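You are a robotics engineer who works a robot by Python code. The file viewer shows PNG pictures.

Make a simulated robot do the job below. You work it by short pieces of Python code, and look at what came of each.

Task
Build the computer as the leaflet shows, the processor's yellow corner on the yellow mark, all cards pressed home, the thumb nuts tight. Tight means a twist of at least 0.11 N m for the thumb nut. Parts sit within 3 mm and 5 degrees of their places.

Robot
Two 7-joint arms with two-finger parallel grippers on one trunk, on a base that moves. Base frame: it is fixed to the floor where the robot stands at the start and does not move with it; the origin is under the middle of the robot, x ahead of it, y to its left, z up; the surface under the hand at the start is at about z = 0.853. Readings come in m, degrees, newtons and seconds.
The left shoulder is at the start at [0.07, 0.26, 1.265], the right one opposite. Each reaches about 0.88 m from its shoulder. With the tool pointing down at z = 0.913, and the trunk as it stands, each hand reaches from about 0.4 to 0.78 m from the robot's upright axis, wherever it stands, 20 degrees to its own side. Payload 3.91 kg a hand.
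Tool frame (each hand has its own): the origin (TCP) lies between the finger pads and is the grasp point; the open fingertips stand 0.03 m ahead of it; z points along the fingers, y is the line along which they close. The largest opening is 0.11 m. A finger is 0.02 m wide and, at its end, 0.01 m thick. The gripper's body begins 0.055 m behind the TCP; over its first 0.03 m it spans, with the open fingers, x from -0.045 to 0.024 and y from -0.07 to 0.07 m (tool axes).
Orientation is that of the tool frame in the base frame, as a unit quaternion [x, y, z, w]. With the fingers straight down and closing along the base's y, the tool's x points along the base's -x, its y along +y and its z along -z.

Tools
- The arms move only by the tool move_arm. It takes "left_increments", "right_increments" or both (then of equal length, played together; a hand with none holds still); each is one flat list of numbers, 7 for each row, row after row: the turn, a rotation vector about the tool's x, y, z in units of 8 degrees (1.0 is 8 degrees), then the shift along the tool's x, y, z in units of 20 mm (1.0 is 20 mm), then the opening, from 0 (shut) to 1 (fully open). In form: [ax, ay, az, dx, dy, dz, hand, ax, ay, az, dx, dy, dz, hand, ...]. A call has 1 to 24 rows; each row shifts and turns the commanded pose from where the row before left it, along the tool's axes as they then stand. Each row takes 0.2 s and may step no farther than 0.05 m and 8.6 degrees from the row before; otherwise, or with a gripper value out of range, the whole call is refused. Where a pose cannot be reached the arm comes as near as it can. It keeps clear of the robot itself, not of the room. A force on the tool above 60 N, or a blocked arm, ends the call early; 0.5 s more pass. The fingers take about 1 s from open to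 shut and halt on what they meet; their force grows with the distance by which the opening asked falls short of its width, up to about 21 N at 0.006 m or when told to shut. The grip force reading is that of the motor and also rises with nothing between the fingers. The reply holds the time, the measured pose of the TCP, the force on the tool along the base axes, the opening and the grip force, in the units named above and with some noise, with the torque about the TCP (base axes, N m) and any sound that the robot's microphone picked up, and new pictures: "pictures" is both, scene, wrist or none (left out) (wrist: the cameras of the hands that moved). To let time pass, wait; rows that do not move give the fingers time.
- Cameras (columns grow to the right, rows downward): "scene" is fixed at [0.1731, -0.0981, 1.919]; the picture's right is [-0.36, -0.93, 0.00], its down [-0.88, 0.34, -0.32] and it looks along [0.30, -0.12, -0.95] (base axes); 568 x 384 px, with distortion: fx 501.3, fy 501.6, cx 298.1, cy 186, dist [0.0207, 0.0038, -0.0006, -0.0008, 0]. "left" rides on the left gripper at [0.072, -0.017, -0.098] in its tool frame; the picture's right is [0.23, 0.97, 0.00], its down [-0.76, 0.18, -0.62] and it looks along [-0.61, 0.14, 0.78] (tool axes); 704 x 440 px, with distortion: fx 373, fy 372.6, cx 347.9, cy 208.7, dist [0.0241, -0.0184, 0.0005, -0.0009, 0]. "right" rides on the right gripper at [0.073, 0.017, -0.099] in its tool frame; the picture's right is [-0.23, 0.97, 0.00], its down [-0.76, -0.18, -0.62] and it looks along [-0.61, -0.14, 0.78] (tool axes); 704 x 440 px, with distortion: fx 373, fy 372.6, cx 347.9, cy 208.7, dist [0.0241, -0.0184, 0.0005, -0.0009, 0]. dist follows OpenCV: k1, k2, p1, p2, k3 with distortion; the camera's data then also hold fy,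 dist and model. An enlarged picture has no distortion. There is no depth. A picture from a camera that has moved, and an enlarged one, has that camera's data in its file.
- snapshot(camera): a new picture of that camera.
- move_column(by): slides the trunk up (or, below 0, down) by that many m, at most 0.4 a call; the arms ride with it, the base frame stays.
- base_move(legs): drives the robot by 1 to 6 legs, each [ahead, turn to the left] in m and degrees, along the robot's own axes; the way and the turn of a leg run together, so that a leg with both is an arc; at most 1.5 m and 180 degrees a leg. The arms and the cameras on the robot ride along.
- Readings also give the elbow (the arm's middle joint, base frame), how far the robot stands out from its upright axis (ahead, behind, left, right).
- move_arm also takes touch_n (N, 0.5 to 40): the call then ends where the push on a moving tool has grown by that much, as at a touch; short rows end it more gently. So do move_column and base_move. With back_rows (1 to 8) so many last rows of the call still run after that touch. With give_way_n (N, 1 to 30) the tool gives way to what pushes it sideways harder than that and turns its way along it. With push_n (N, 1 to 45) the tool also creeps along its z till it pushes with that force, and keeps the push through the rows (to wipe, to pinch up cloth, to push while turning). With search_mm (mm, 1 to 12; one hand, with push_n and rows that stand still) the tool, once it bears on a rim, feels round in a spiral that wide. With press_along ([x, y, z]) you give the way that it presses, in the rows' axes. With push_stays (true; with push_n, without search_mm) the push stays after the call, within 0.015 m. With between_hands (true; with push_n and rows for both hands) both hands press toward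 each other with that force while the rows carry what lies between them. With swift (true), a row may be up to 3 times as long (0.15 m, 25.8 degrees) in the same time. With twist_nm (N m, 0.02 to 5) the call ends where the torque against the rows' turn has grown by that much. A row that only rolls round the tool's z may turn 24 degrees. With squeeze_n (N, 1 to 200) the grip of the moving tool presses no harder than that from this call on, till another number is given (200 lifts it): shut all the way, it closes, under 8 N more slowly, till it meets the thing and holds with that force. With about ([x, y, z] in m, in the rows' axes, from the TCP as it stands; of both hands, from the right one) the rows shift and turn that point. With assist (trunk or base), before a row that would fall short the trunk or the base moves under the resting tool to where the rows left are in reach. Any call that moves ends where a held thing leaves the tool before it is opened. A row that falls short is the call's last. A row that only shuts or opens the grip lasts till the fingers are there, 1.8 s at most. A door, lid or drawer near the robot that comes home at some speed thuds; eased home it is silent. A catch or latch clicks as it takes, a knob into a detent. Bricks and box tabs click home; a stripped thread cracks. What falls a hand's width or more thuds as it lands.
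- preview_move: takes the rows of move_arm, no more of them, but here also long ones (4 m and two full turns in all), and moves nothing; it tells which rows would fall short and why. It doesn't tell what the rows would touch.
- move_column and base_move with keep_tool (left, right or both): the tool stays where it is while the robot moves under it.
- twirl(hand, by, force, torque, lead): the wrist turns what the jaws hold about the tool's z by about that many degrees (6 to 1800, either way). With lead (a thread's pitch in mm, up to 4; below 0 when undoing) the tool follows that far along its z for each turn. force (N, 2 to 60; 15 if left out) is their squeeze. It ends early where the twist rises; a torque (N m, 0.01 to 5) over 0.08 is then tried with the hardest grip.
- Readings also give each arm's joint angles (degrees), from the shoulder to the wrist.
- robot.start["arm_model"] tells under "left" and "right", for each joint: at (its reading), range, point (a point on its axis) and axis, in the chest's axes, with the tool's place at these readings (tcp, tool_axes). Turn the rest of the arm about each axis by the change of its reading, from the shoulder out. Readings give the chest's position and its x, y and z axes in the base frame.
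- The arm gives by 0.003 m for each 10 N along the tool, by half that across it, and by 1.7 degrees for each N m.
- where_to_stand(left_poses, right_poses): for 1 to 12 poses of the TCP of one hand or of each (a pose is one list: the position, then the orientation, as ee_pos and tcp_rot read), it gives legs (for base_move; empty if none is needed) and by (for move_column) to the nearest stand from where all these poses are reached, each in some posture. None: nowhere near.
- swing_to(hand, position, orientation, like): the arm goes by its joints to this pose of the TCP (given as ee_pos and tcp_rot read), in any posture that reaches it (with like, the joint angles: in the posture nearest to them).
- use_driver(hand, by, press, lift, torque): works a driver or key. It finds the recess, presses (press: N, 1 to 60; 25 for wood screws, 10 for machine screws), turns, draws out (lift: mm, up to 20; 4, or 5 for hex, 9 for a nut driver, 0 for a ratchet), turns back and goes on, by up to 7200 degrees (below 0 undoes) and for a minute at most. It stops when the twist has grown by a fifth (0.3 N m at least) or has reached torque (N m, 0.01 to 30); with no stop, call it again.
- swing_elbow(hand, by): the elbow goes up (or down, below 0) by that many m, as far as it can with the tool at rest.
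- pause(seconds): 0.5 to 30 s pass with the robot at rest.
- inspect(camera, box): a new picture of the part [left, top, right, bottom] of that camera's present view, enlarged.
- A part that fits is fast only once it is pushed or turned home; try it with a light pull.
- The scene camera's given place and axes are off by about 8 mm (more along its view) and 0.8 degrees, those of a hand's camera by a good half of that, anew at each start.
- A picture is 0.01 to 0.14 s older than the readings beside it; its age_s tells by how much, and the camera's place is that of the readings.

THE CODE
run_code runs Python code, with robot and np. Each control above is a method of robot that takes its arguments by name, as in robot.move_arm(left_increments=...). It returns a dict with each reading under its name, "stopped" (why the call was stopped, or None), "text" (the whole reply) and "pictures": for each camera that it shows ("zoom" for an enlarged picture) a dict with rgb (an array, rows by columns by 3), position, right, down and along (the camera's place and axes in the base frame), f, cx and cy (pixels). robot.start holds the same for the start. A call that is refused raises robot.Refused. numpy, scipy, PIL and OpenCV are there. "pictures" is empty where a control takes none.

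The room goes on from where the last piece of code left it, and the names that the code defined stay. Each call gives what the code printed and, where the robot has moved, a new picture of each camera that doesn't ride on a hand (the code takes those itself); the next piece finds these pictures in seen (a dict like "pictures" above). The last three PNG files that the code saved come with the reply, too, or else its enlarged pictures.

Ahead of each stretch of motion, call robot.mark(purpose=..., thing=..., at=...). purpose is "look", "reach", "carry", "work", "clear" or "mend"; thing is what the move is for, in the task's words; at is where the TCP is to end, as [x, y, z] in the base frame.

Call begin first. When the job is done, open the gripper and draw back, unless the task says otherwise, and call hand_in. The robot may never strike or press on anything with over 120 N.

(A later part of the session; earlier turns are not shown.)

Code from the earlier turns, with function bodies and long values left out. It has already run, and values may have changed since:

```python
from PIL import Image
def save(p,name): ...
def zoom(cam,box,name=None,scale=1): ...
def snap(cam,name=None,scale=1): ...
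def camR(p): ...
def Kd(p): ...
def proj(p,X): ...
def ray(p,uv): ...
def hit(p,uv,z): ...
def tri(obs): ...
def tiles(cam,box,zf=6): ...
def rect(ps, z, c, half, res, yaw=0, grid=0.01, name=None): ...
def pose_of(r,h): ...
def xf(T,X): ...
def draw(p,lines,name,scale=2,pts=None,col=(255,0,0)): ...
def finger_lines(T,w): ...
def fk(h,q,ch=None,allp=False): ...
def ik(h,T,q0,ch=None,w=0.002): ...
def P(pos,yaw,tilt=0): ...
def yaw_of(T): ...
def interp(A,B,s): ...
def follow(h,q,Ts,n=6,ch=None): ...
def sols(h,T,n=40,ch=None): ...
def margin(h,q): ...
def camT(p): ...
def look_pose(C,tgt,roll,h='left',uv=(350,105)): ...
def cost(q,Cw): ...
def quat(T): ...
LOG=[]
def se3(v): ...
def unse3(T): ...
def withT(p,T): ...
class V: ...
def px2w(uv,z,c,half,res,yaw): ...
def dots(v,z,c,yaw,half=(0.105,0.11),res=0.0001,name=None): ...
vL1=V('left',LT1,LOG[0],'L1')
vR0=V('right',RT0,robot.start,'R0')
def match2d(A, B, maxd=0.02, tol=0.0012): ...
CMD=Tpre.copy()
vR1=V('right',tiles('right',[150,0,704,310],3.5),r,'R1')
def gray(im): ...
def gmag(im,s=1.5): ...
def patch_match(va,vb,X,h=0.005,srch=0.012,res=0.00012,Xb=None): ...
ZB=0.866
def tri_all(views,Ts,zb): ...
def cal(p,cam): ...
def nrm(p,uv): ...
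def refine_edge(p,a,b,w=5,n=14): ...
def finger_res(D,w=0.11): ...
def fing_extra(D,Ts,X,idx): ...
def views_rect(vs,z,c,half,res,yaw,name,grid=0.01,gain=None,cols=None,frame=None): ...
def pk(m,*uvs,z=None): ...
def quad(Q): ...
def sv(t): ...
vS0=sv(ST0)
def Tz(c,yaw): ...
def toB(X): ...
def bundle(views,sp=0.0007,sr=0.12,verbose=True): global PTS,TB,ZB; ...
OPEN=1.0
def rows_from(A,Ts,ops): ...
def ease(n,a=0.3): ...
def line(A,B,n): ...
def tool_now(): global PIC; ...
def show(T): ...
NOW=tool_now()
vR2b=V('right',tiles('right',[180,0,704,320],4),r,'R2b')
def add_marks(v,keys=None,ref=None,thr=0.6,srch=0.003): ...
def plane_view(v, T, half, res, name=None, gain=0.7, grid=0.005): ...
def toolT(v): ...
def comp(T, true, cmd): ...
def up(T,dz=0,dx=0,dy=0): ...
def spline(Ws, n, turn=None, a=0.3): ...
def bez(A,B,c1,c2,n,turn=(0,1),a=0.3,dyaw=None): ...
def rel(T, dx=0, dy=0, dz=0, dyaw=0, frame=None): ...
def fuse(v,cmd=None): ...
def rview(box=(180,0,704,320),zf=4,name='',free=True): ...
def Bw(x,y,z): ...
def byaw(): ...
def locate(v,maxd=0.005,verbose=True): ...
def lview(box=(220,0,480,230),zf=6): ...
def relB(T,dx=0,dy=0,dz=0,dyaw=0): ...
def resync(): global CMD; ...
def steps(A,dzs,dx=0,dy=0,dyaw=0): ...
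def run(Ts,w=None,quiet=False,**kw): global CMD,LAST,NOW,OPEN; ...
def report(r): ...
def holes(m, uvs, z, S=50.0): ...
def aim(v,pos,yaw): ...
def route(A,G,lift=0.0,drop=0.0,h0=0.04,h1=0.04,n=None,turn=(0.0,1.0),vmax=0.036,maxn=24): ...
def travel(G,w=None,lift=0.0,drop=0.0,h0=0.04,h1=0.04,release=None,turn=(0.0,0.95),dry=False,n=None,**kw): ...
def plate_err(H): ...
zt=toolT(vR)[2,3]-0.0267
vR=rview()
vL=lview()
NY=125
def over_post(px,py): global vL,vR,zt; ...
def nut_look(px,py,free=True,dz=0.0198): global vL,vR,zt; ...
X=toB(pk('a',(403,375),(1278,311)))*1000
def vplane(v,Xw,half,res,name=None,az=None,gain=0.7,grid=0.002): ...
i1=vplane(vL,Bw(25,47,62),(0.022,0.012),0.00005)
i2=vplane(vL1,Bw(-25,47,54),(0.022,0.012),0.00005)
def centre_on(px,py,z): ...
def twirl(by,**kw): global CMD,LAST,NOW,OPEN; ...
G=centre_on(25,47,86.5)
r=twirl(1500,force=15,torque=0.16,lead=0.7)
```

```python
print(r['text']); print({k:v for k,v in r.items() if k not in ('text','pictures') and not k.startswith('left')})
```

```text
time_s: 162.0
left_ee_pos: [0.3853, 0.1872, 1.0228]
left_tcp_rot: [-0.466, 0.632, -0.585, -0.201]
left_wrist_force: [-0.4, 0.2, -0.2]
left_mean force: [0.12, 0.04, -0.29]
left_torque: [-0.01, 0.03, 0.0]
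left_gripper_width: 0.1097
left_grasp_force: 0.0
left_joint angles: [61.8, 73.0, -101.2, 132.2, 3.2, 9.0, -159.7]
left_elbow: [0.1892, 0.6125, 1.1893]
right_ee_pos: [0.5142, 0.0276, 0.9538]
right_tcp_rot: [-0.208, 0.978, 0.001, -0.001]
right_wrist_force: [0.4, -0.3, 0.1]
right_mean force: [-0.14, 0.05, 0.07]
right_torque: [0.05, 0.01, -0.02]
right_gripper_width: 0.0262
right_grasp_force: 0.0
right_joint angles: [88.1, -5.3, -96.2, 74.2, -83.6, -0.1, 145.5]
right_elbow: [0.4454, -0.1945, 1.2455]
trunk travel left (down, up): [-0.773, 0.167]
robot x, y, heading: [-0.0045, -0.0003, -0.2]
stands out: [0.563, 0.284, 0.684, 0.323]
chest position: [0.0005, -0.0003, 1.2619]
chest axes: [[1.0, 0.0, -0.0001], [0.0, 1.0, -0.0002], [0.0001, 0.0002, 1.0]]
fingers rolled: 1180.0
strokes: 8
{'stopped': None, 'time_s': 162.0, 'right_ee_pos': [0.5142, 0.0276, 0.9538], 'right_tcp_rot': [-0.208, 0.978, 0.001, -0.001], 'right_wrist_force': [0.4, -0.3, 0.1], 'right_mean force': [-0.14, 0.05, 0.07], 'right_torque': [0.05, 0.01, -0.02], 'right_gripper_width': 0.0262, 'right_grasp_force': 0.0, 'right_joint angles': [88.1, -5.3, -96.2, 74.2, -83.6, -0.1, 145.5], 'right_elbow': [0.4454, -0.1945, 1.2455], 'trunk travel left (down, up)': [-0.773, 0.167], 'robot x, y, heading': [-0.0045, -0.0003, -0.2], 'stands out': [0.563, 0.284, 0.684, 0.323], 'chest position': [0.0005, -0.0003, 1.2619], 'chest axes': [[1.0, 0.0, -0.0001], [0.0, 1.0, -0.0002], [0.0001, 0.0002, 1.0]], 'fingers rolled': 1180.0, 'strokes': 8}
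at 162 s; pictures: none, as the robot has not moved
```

```python
r=twirl(360,force=15,torque=0.16,lead=0.7); print(r['text'].split('chest axes')[1])
nut_look(25,47,free=False,dz=0.0195)
```

```text
t 193.5 | fingers rolled: 360.0 | strokes: 4
  cmd [513.5   27.24 953.87] yaw 23.96 lean [0. 0.]
  now [514.83  28.09 953.74] yaw 23.96 lean [0.24 0.1 ] read [0.5143, 0.0276, 0.9539]
  F [-1.1, -0.3, 0.3] M [-0.04, -0.03, 0.02] w 0.0265 grip 0.0 q [ 87.  -5. -95.  74. -85.  -2. 145.] chest z 1.2619
: [[1.0, 0.0, -0.0001], [0.0, 1.0, -0.0002], [0.0001, 0.0002, 1.0]]
fingers rolled: 360.0
strokes: 4
R38 dots 54 of 61 rms 0.044 shift [ 0.03  0.16 -1.44] rot [ 0.054 -0.015 -0.009]
L38 dots 159 of 175 rms 0.044 shift [-1.05  1.62 -0.76] rot [ 0.068 -0.049  0.017]
tool in board [25.0027 47.3505 83.5136] [514.47  27.93 952.46] yaw 23.95 lean [0.26 0.16]
0.0640136448172226
at 194 s; pictures: scene, a.png, b.png
```

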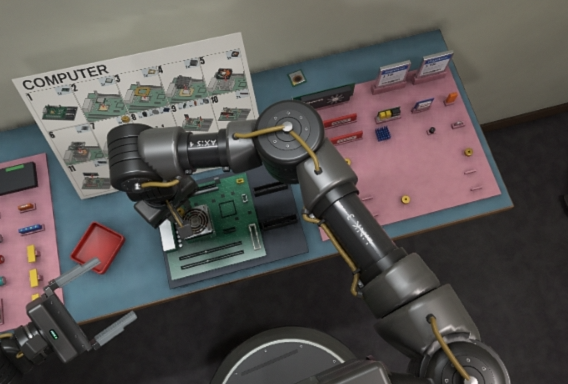

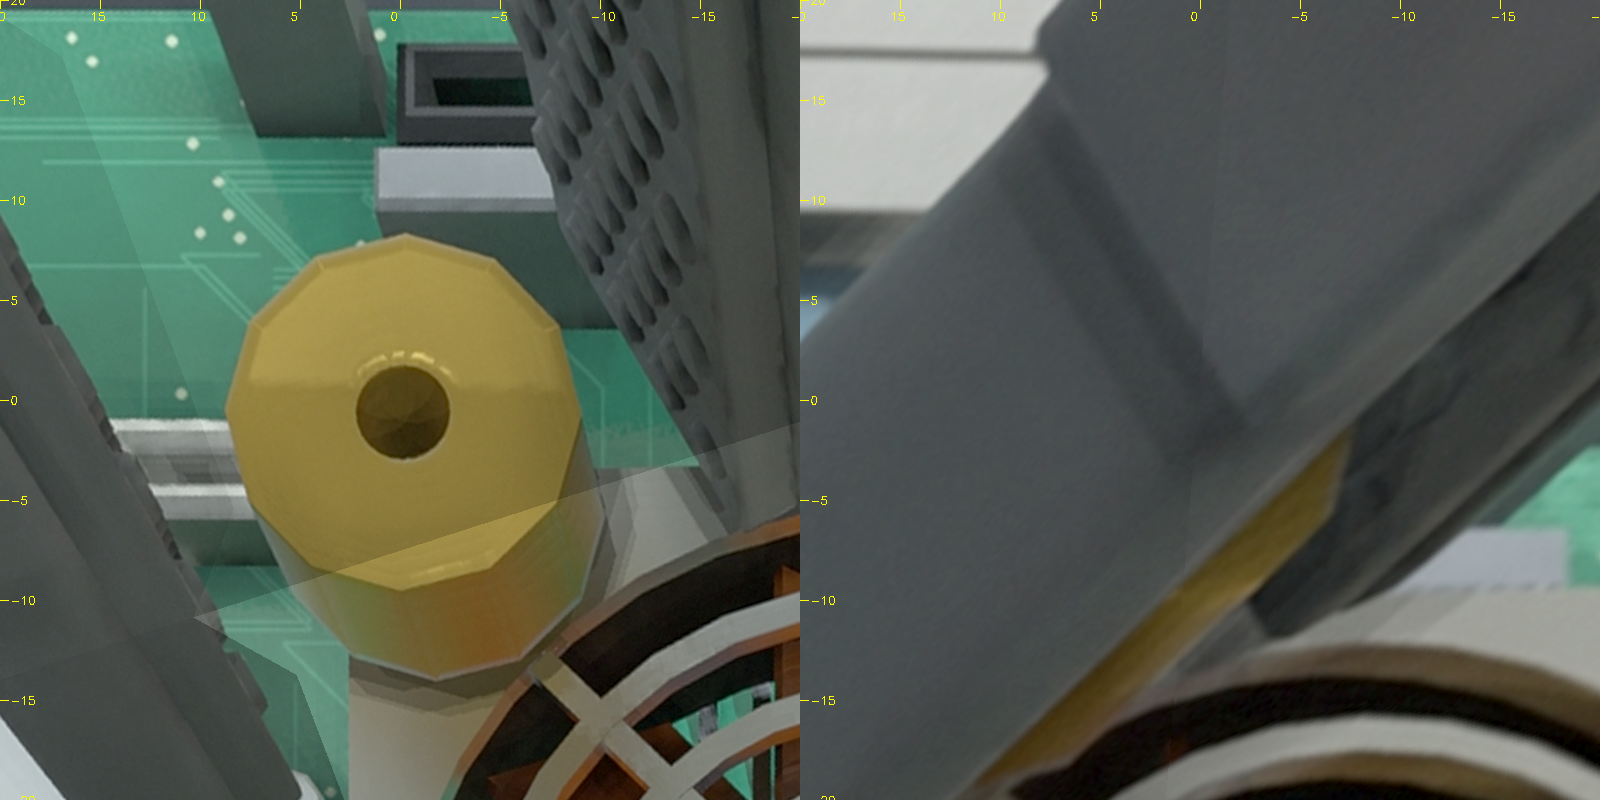

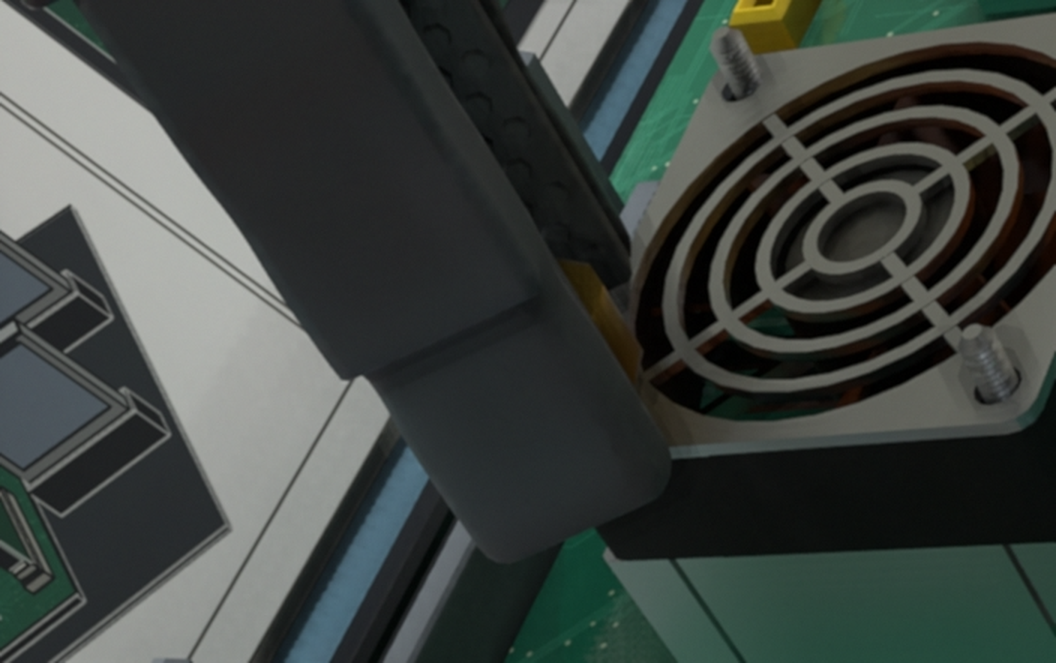

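```python
vSx=sv(tiles('scene',[160,190,240,260],6))
views_rect([vR,vL],ZB+0.051,Bw(0,22,0),(0.04,0.04),0.00009,byaw(),'a.png',0.005,gain=0.7)
i1=vplane(vL,Bw(0,52,30),(0.036,0.04),0.00008,az=byaw()+90); i2=vplane(vL,Bw(-30,22,30),(0.036,0.04),0.00008,az=byaw()+180)
Image.fromarray(np.hstack([i1,i2])).save('b.png')
```

```text
at 194 s; pictures: a.png, b.png
```

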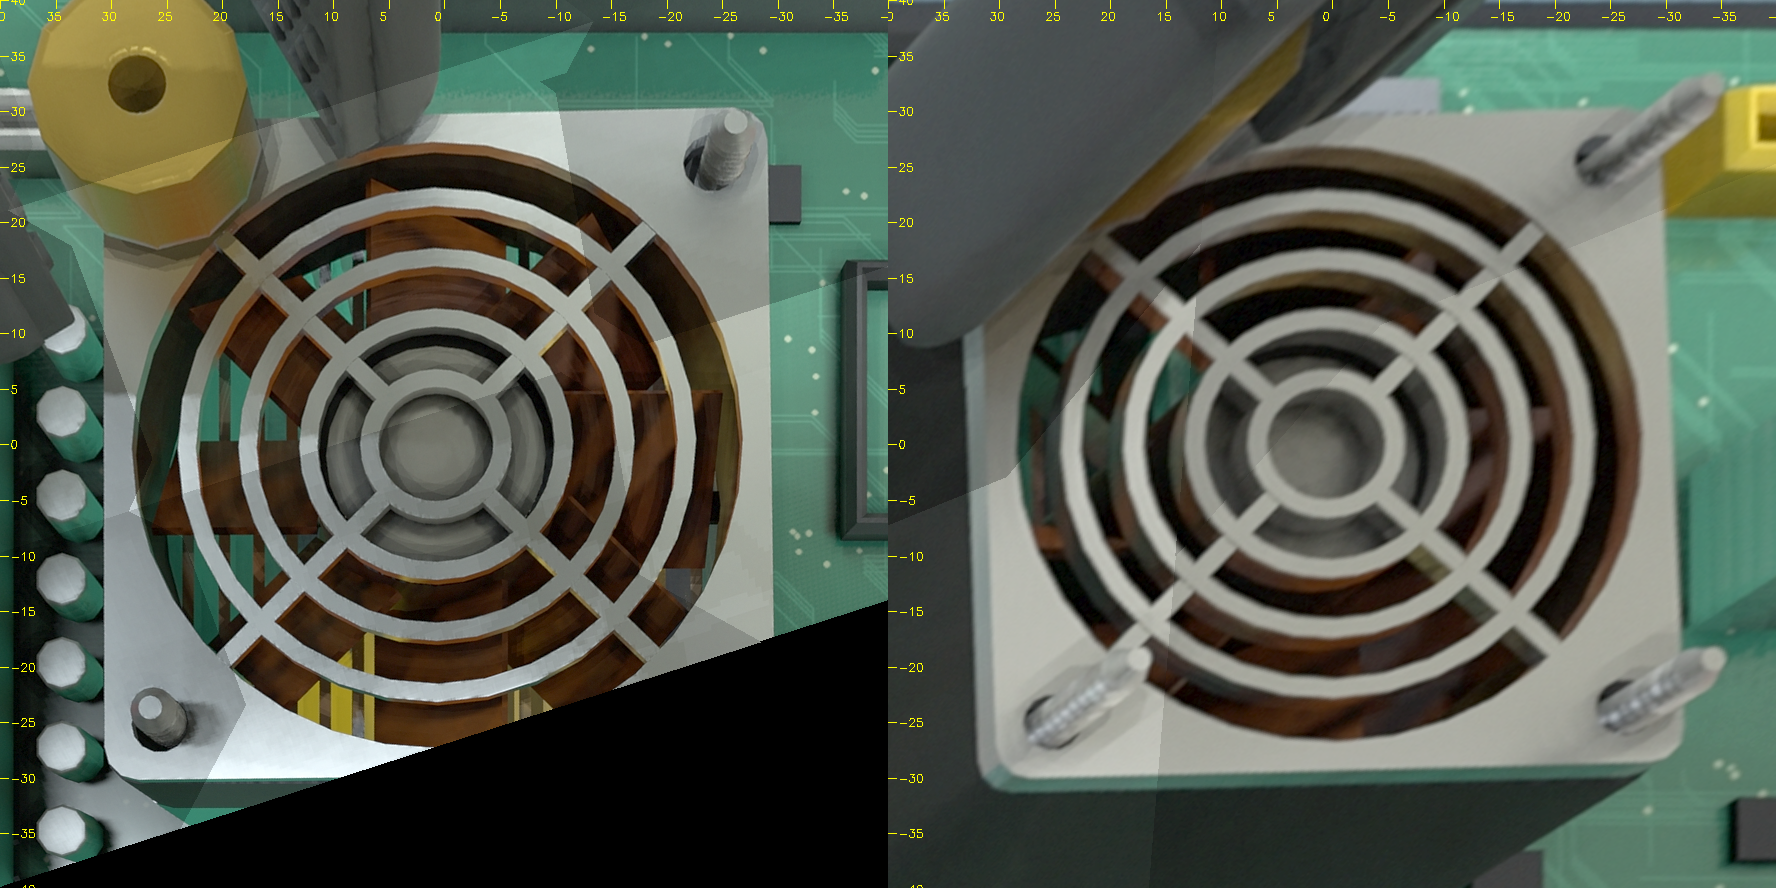

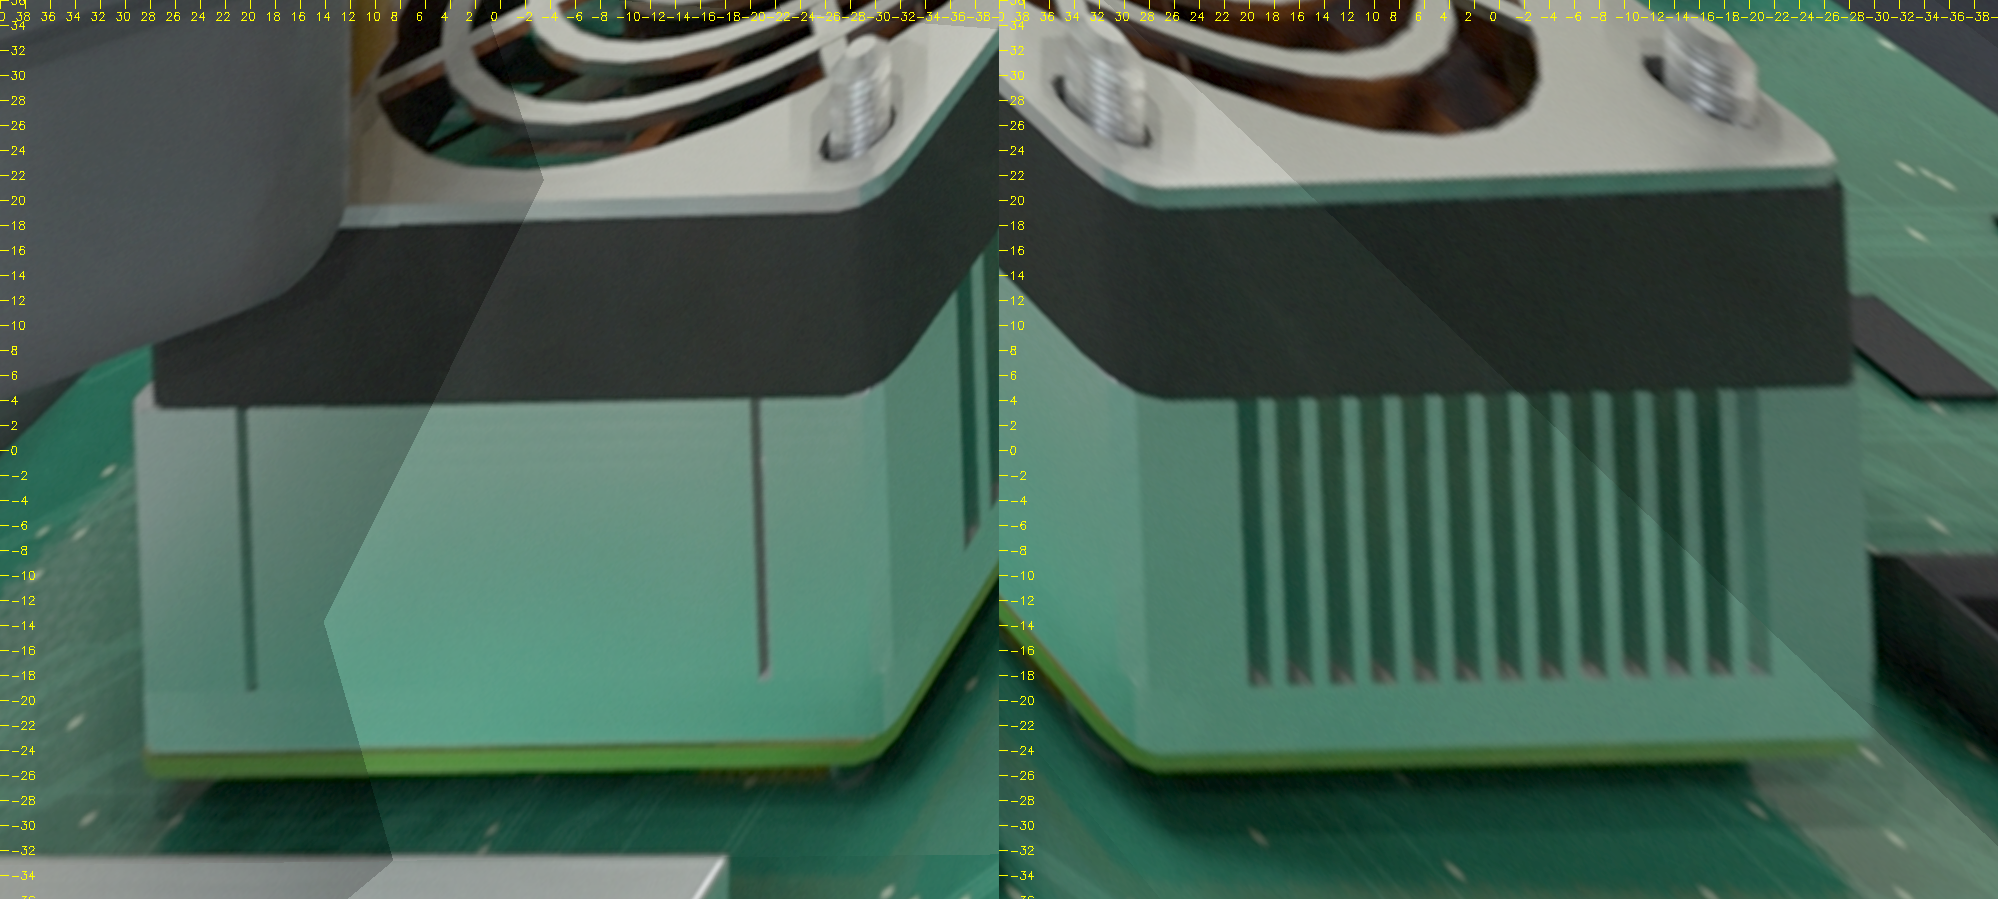

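```python
n1,n3=PTS[('m','n1')],PTS[('m','n3')]
views_rect([vR1,vR2b],0.868,[0.435,-0.612],(0.02,0.02),0.00008,0,'c.png',0.005,gain=0.8)
views_rect([vR1,vS0],0.868,n1,(0.02,0.02),0.00008,0,'a.png',0.005,gain=0.8)
views_rect([vR0,vS0],0.868,n3,(0.02,0.02),0.00008,0,'b.png',0.005,gain=0.8)
```

```text
at 194 s; pictures: c.png, a.png, b.png
```

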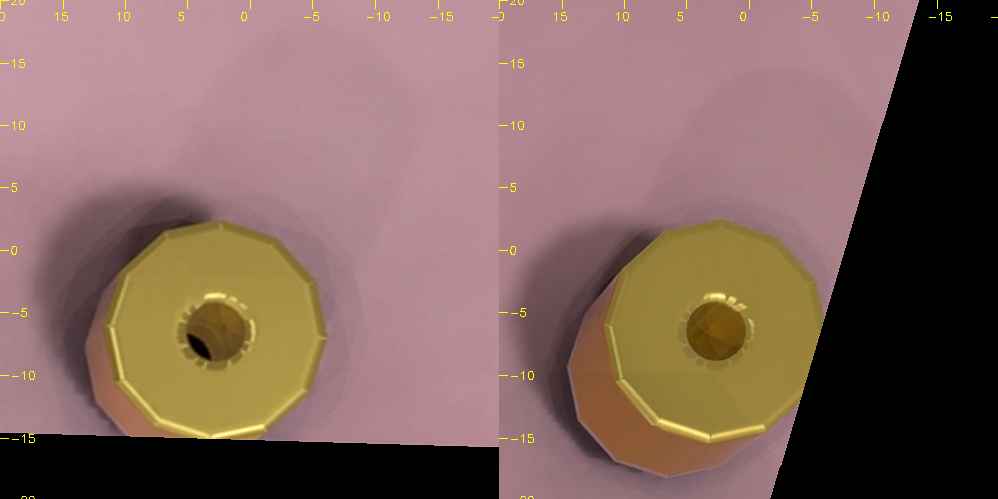

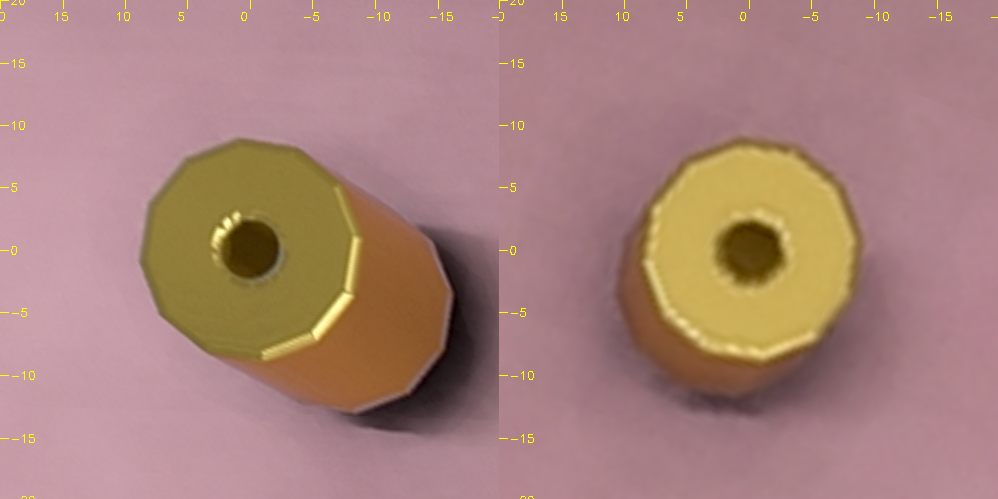

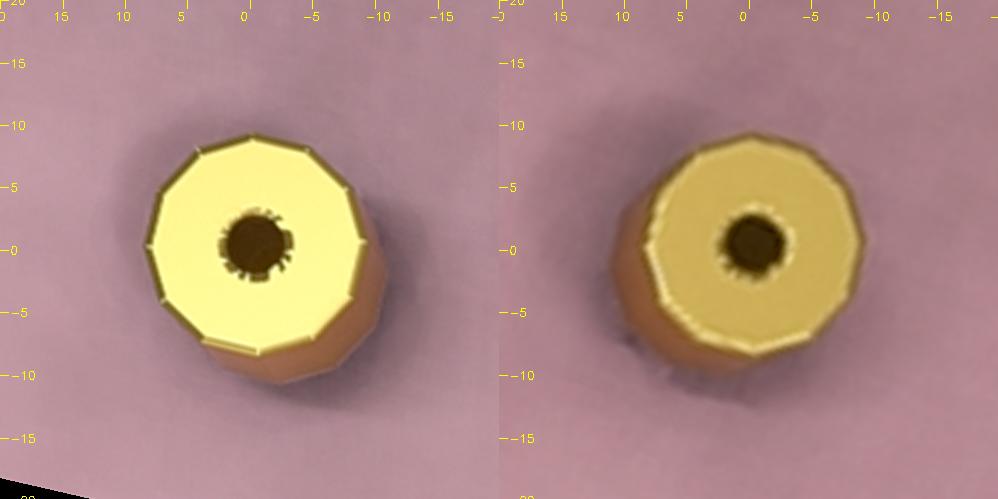

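```python
def to_nut(n,yaw,lift=0.022):
    global vR
    G=P([n[0],n[1],0.868+0.030+0.006],yaw)
    robot.mark(purpose='reach',thing='thumb nut',at=[n[0],n[1],0.888])
    r=travel(G,0.030,lift=lift,h0=0.04,h1=0.09)
    vR=rview((200,40,520,260),5)
    views_rect([vR],0.868,n,(0.02,0.02),0.00005,0,'a.png',0.005,gain=0.8)
to_nut(n1,110.8)
```

```text
t 197.2 | 
  cmd [ 507.47 -344.89  904.  ] yaw 110.80 lean [0. 0.]
  now [ 510.61 -344.67  901.83] yaw 111.35 lean [0.09 0.49] read [0.5106, -0.3465, 0.9]
  F [-0.6, -0.2, 0.6] M [0.0, -0.01, 0.0] w 0.0294 grip 0.1 q [  99.   42. -127.  100.  -58.    2.   35.] chest z 1.2592
at 197 s; pictures: scene, a.png
```

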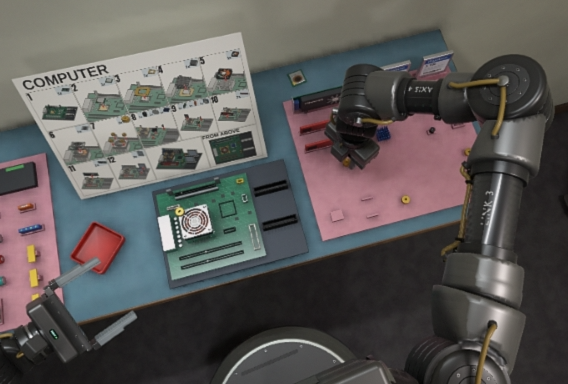

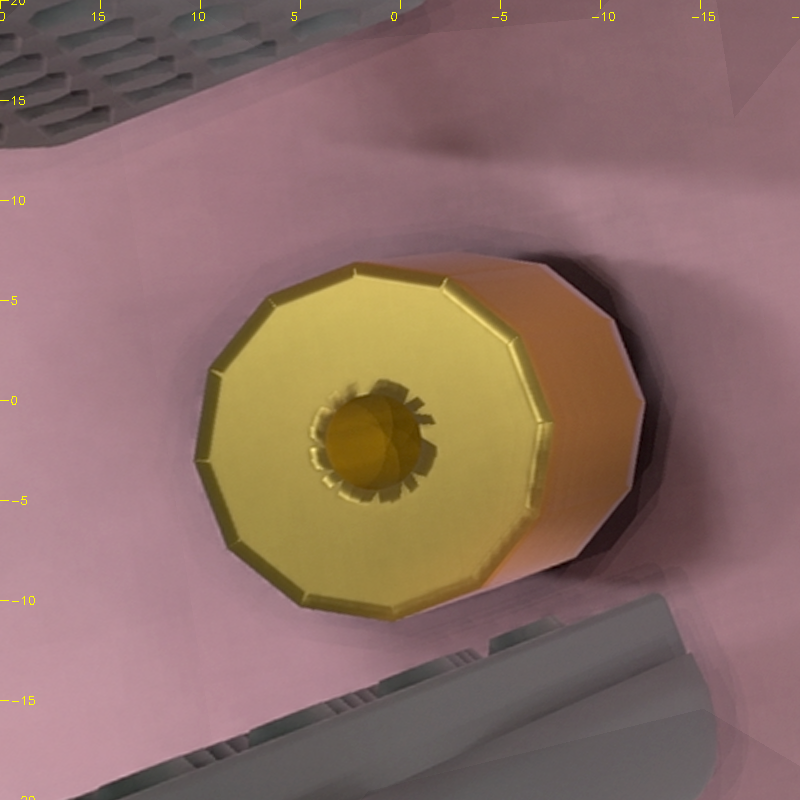

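```python
def sync(g=0.85):
    global CMD
    T=interp(CMD,NOW,g); T[:3,3]=(NOW[:3,3]+4*np.array(LAST['right_ee_pos']))/5; CMD=T
def grip_nut(uv,flat_yaw):
    c_=pk('a',uv,z=0.868); print('nut',c_,'tool',show(toolT(vR)))
    G=aim(vR,c_+[0,0,0.030-0.010],flat_yaw)
    r=run(line(CMD,G,4)+[G],w=[0.030,0.028,0.026,0.024,0.0],squeeze_n=200)
    return 0.014<r['right_gripper_width']<0.019
def over_post(px,py):
    G=P(Bw(px-0.6,py,58+6+13+20),NY)
    robot.mark(purpose='carry',thing='thumb nut',at=Bw(px,py,87).tolist())
    r=travel(G,None,lift=0.015,h0=0.10,h1=0.06)
    nut_look(px,py)
sync()
if grip_nut((374,441),111.1): over_post(-25,-3)
```

```text
nut [ 0.5054 -0.3436  0.868 ] tool [ 509.43 -345.67  901.73] yaw 111.35 lean [0.09 0.49]
t 198.7 | 
  cmd [ 506.6  -344.06  886.64] yaw 111.02 lean [-0.01 -0.07]
  now [ 507.63 -342.4   889.11] yaw 110.80 lean [-0.19 -0.33] read [0.5078, -0.343, 0.8881]
  F [0.1, 0.1, 0.5] M [0.02, -0.01, -0.01] w 0.0157 grip 21.0 q [  97.   41. -126.  100.  -59.    0.   36.] chest z 1.256
t 202.0 | 
  cmd [458.29 -16.1  965.95] yaw 125.00 lean [ 0. -0.]
  now [459.2  -14.99 966.9 ] yaw 124.58 lean [0.07 0.03] read [0.4606, -0.0141, 0.967]
  F [-0.4, 1.1, 1.2] M [-0.01, 0.0, 0.01] w 0.0157 grip 20.6 q [ 100.    1. -111.  100.  -68.    6.   64.] chest z 1.2653
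R41 dots 120 of 148 rms 0.055 shift [-0.47 -0.55 -1.16] rot [ 0.05   0.014 -0.074]
L41 dots 157 of 171 rms 0.046 shift [-0.98  1.6  -0.85] rot [ 0.067 -0.047  0.018]
tool in board [-24.8241  -2.1851  96.5541] [459.15 -15.39 965.5 ] yaw 124.50 lean [0.06 0.08]
0.07675412656239489
at 202 s; pictures: scene, a.png, b.png
```

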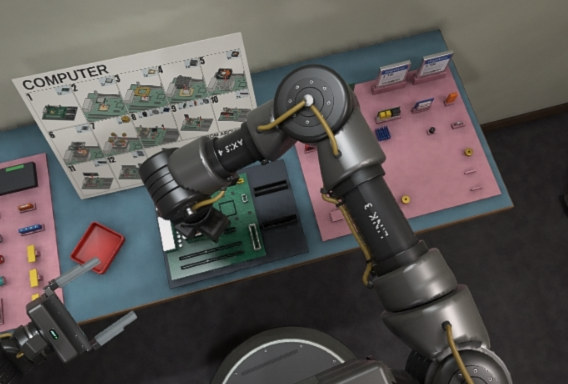

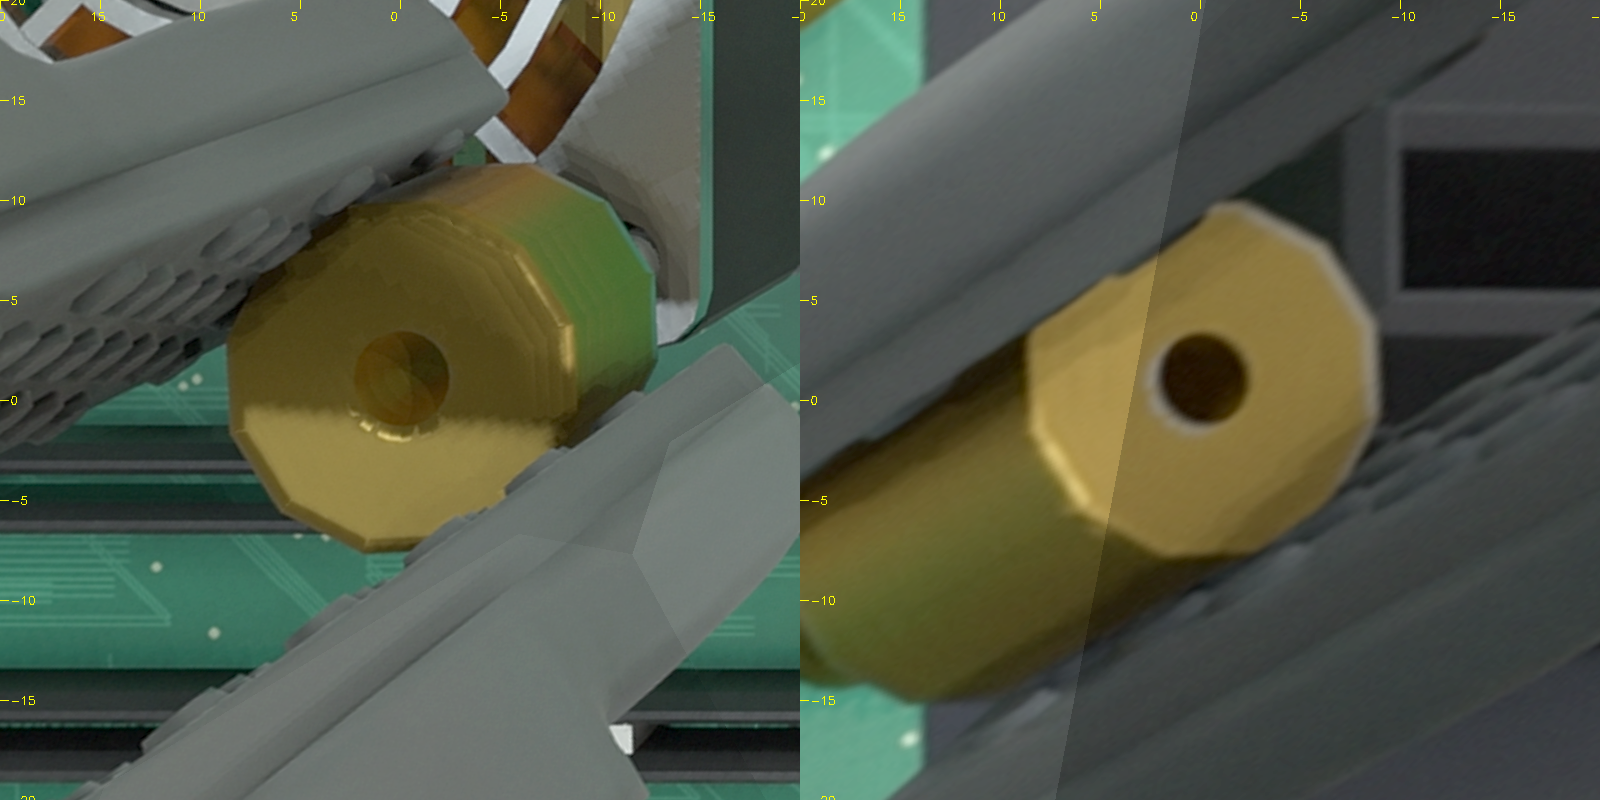

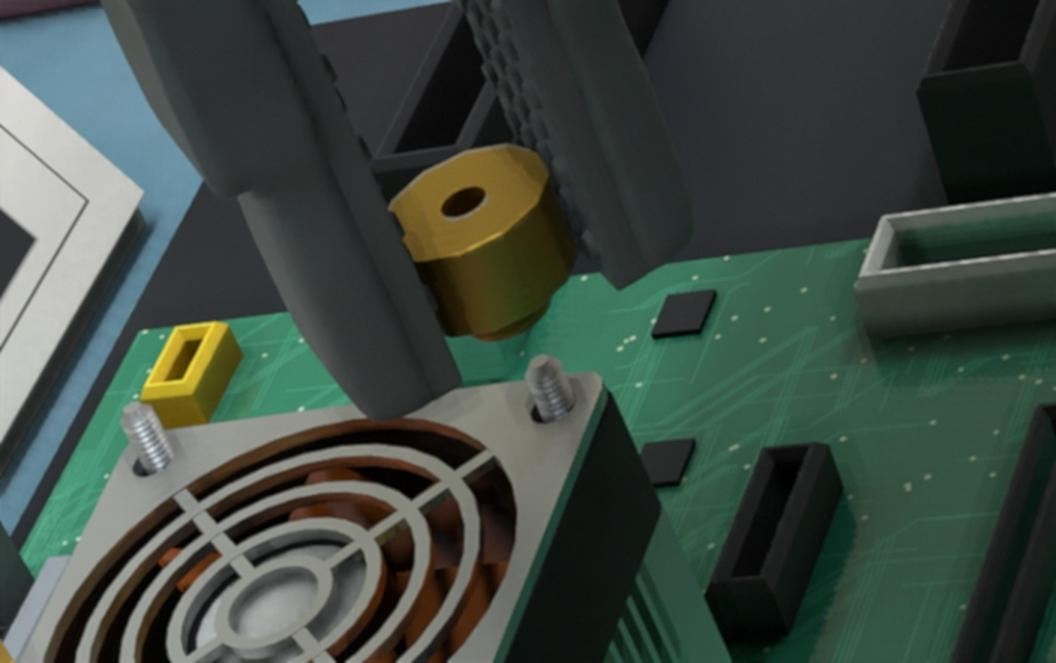

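```python
def set_nut(uvR,uvL,px,py):
    X=toB(pk('a',uvR,uvL))*1000; dz=toB(toolT(vR)[:3,3])[2]-X[2]/1000; print('nut',X,dz)
    D=X[2]-66.0
    r=run(steps(CMD,[(D-5.5)/2]*2+[1.5,1.5,1,0.8,0.7,0.7,0.7,0.7,0.7],px-X[0],py-X[1]),touch_n=3)
    nut_look(px,py,free=False,dz=dz); return zt-ZB
h=set_nut((402,378),(1202,378),-25,-3)
```

```text
nut [-23.9     -3.1     76.7541] 0.01980000000000004
t 204.0 | stopped in row 8 (right hand): the force on the tool changed by as much as was asked; the commanded pose now lies on the row's line, as far along as the tool got
  cmd [457.21 -15.88 955.72] yaw 125.00 lean [ 0. -0.]
  now [458.58 -14.43 954.95] yaw 124.54 lean [0.04 0.05] read [0.4577, -0.0147, 0.9559]
  F [0.7, -0.7, -0.1] M [0.02, 0.03, -0.04] w 0.0157 grip 21.0 q [  98.    0. -112.  100.  -68.    5.   64.] chest z 1.2653
R42 dots 117 of 143 rms 0.049 shift [ 0.11 -0.24 -0.68] rot [-0.032  0.021 -0.057]
L42 dots 152 of 164 rms 0.048 shift [-1.06  1.66 -0.83] rot [ 0.066 -0.053  0.019]
tool in board [-26.0068  -1.8439  86.0545] [458.02 -14.91 955.  ] yaw 124.48 lean [0.02 0.02]
0.06625447857683664
at 204 s; pictures: scene, a.png, b.png
```

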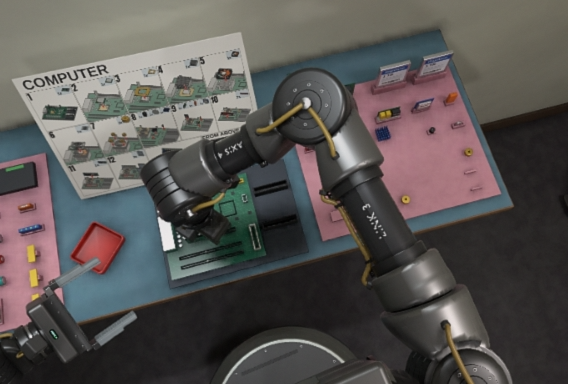

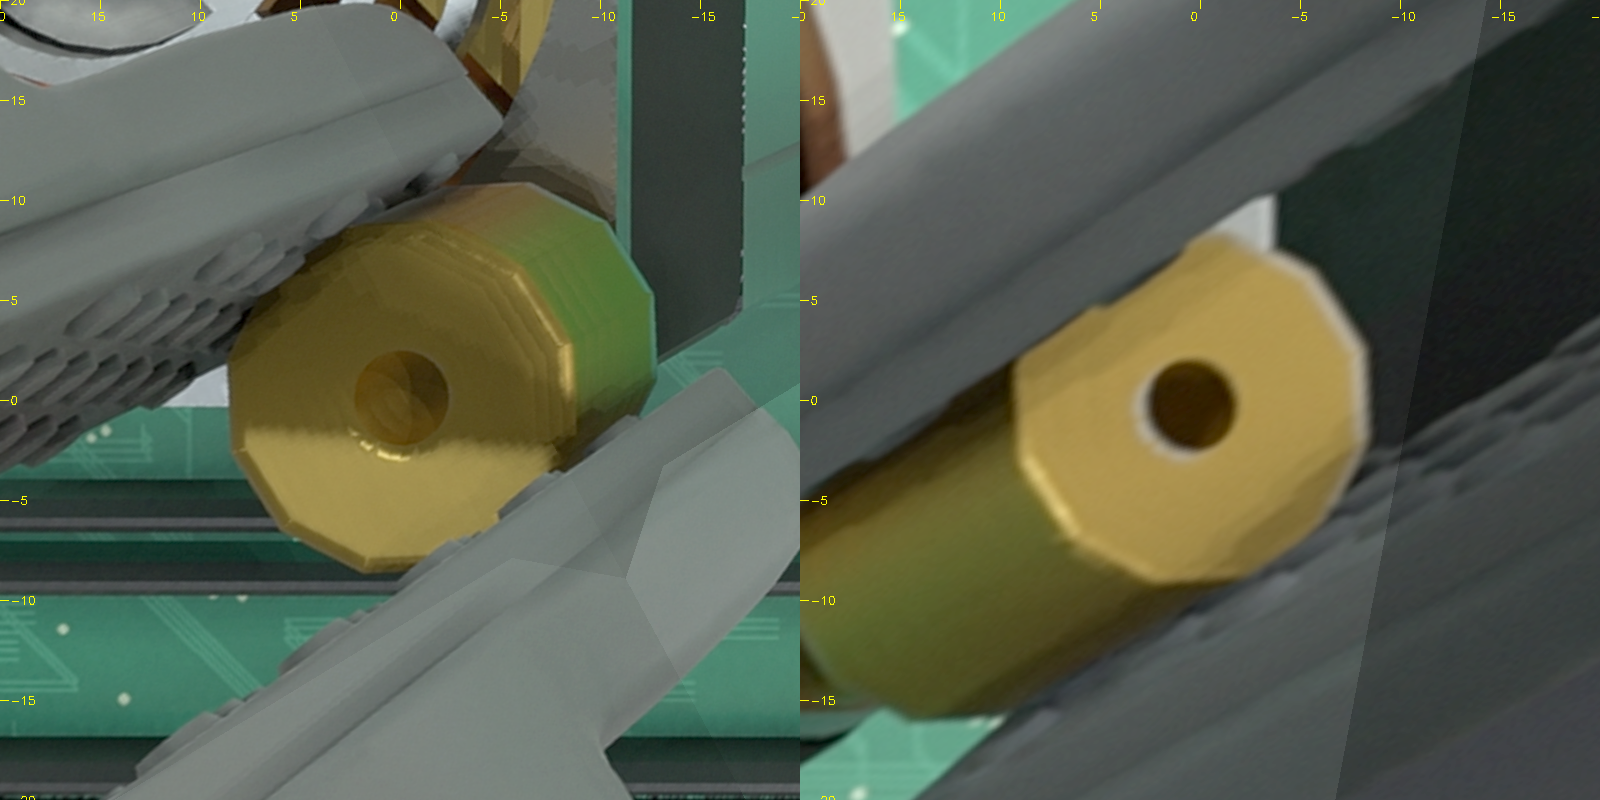

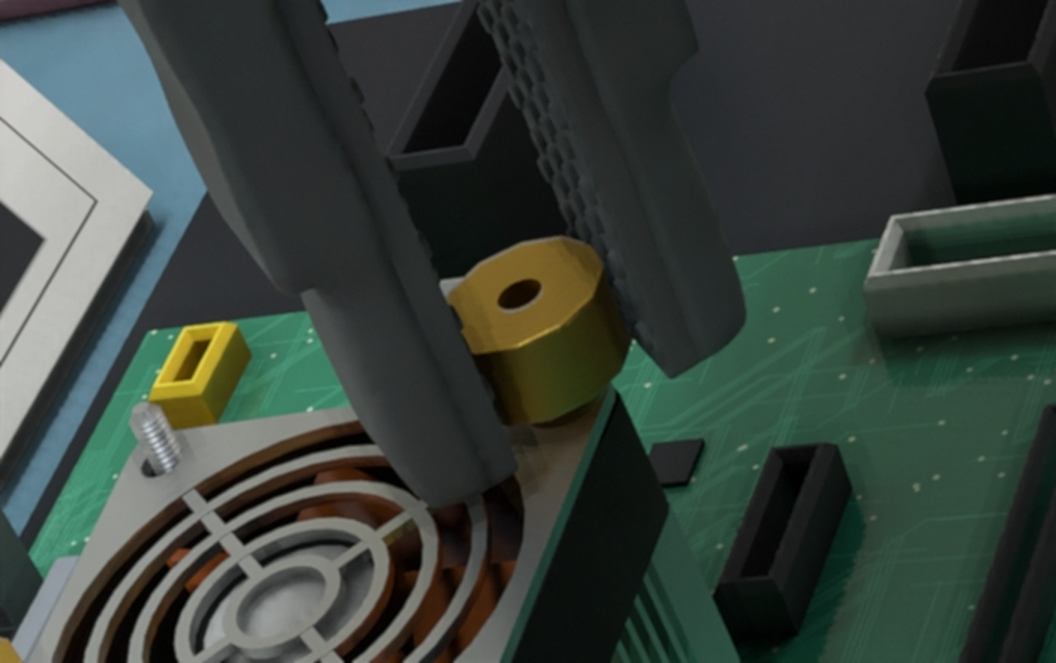

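```python
def stack_view():
    views_rect([vR,vL],ZB+0.051,Bw(0,22,0),(0.04,0.04),0.00009,byaw(),'c.png',0.005,gain=0.7)
    i1=vplane(vL,Bw(0,52,35),(0.036,0.04),0.00008,az=byaw()+90); i2=vplane(vL,Bw(-30,22,35),(0.036,0.04),0.00008,az=byaw()+180)
    Image.fromarray(np.hstack([i1,i2])).save('b.png')
G=centre_on(-25,-3,87.0)
robot.mark(purpose='work',thing='thumb nut',at=G[:3,3].tolist())
r=run([CMD.copy(),G],0.0255)
r=twirl(1100,force=15,torque=0.16,lead=0.7)
nut_look(-25,-3,free=False,dz=0.0198); stack_view()
```

```text
t 204.9 | 
  cmd [458.06 -17.15 956.66] yaw 125.00 lean [ 0. -0.]
  now [458.72 -15.55 955.35] yaw 124.44 lean [-0.01 -0.04] read [0.4595, -0.0149, 0.9557]
  F [-0.3, -0.4, 0.6] M [-0.02, -0.03, -0.01] w 0.0259 grip 0.0 q [  98.    0. -111.  100.  -68.    5.   64.] chest z 1.2653
t 269.1 | fingers rolled: 1100.0 | strokes: 8
  cmd [458.06 -17.15 954.95] yaw 104.74 lean [0. 0.]
  now [459.55 -16.55 954.75] yaw 104.74 lean [-0.13 -0.04] read [0.459, -0.0155, 0.955]
  F [-0.1, -0.6, 0.3] M [-0.03, -0.02, 0.01] w 0.0261 grip 0.1 q [ 88.   3. -96.  97. -84.  -3.  79.] chest z 1.2656
R44 dots 139 of 163 rms 0.045 shift [-0.21 -1.04 -0.68] rot [-0.021  0.025  0.015]
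L44 dots 143 of 155 rms 0.045 shift [-1.02  1.63 -0.81] rot [ 0.065 -0.052  0.016]
tool in board [-24.9735  -3.6178  85.2937] [458.84 -16.79 954.24] yaw 104.75 lean [-0.15 -0.06]
0.06549367591623867
at 269 s; pictures: scene, a.png, c.png, b.png
```

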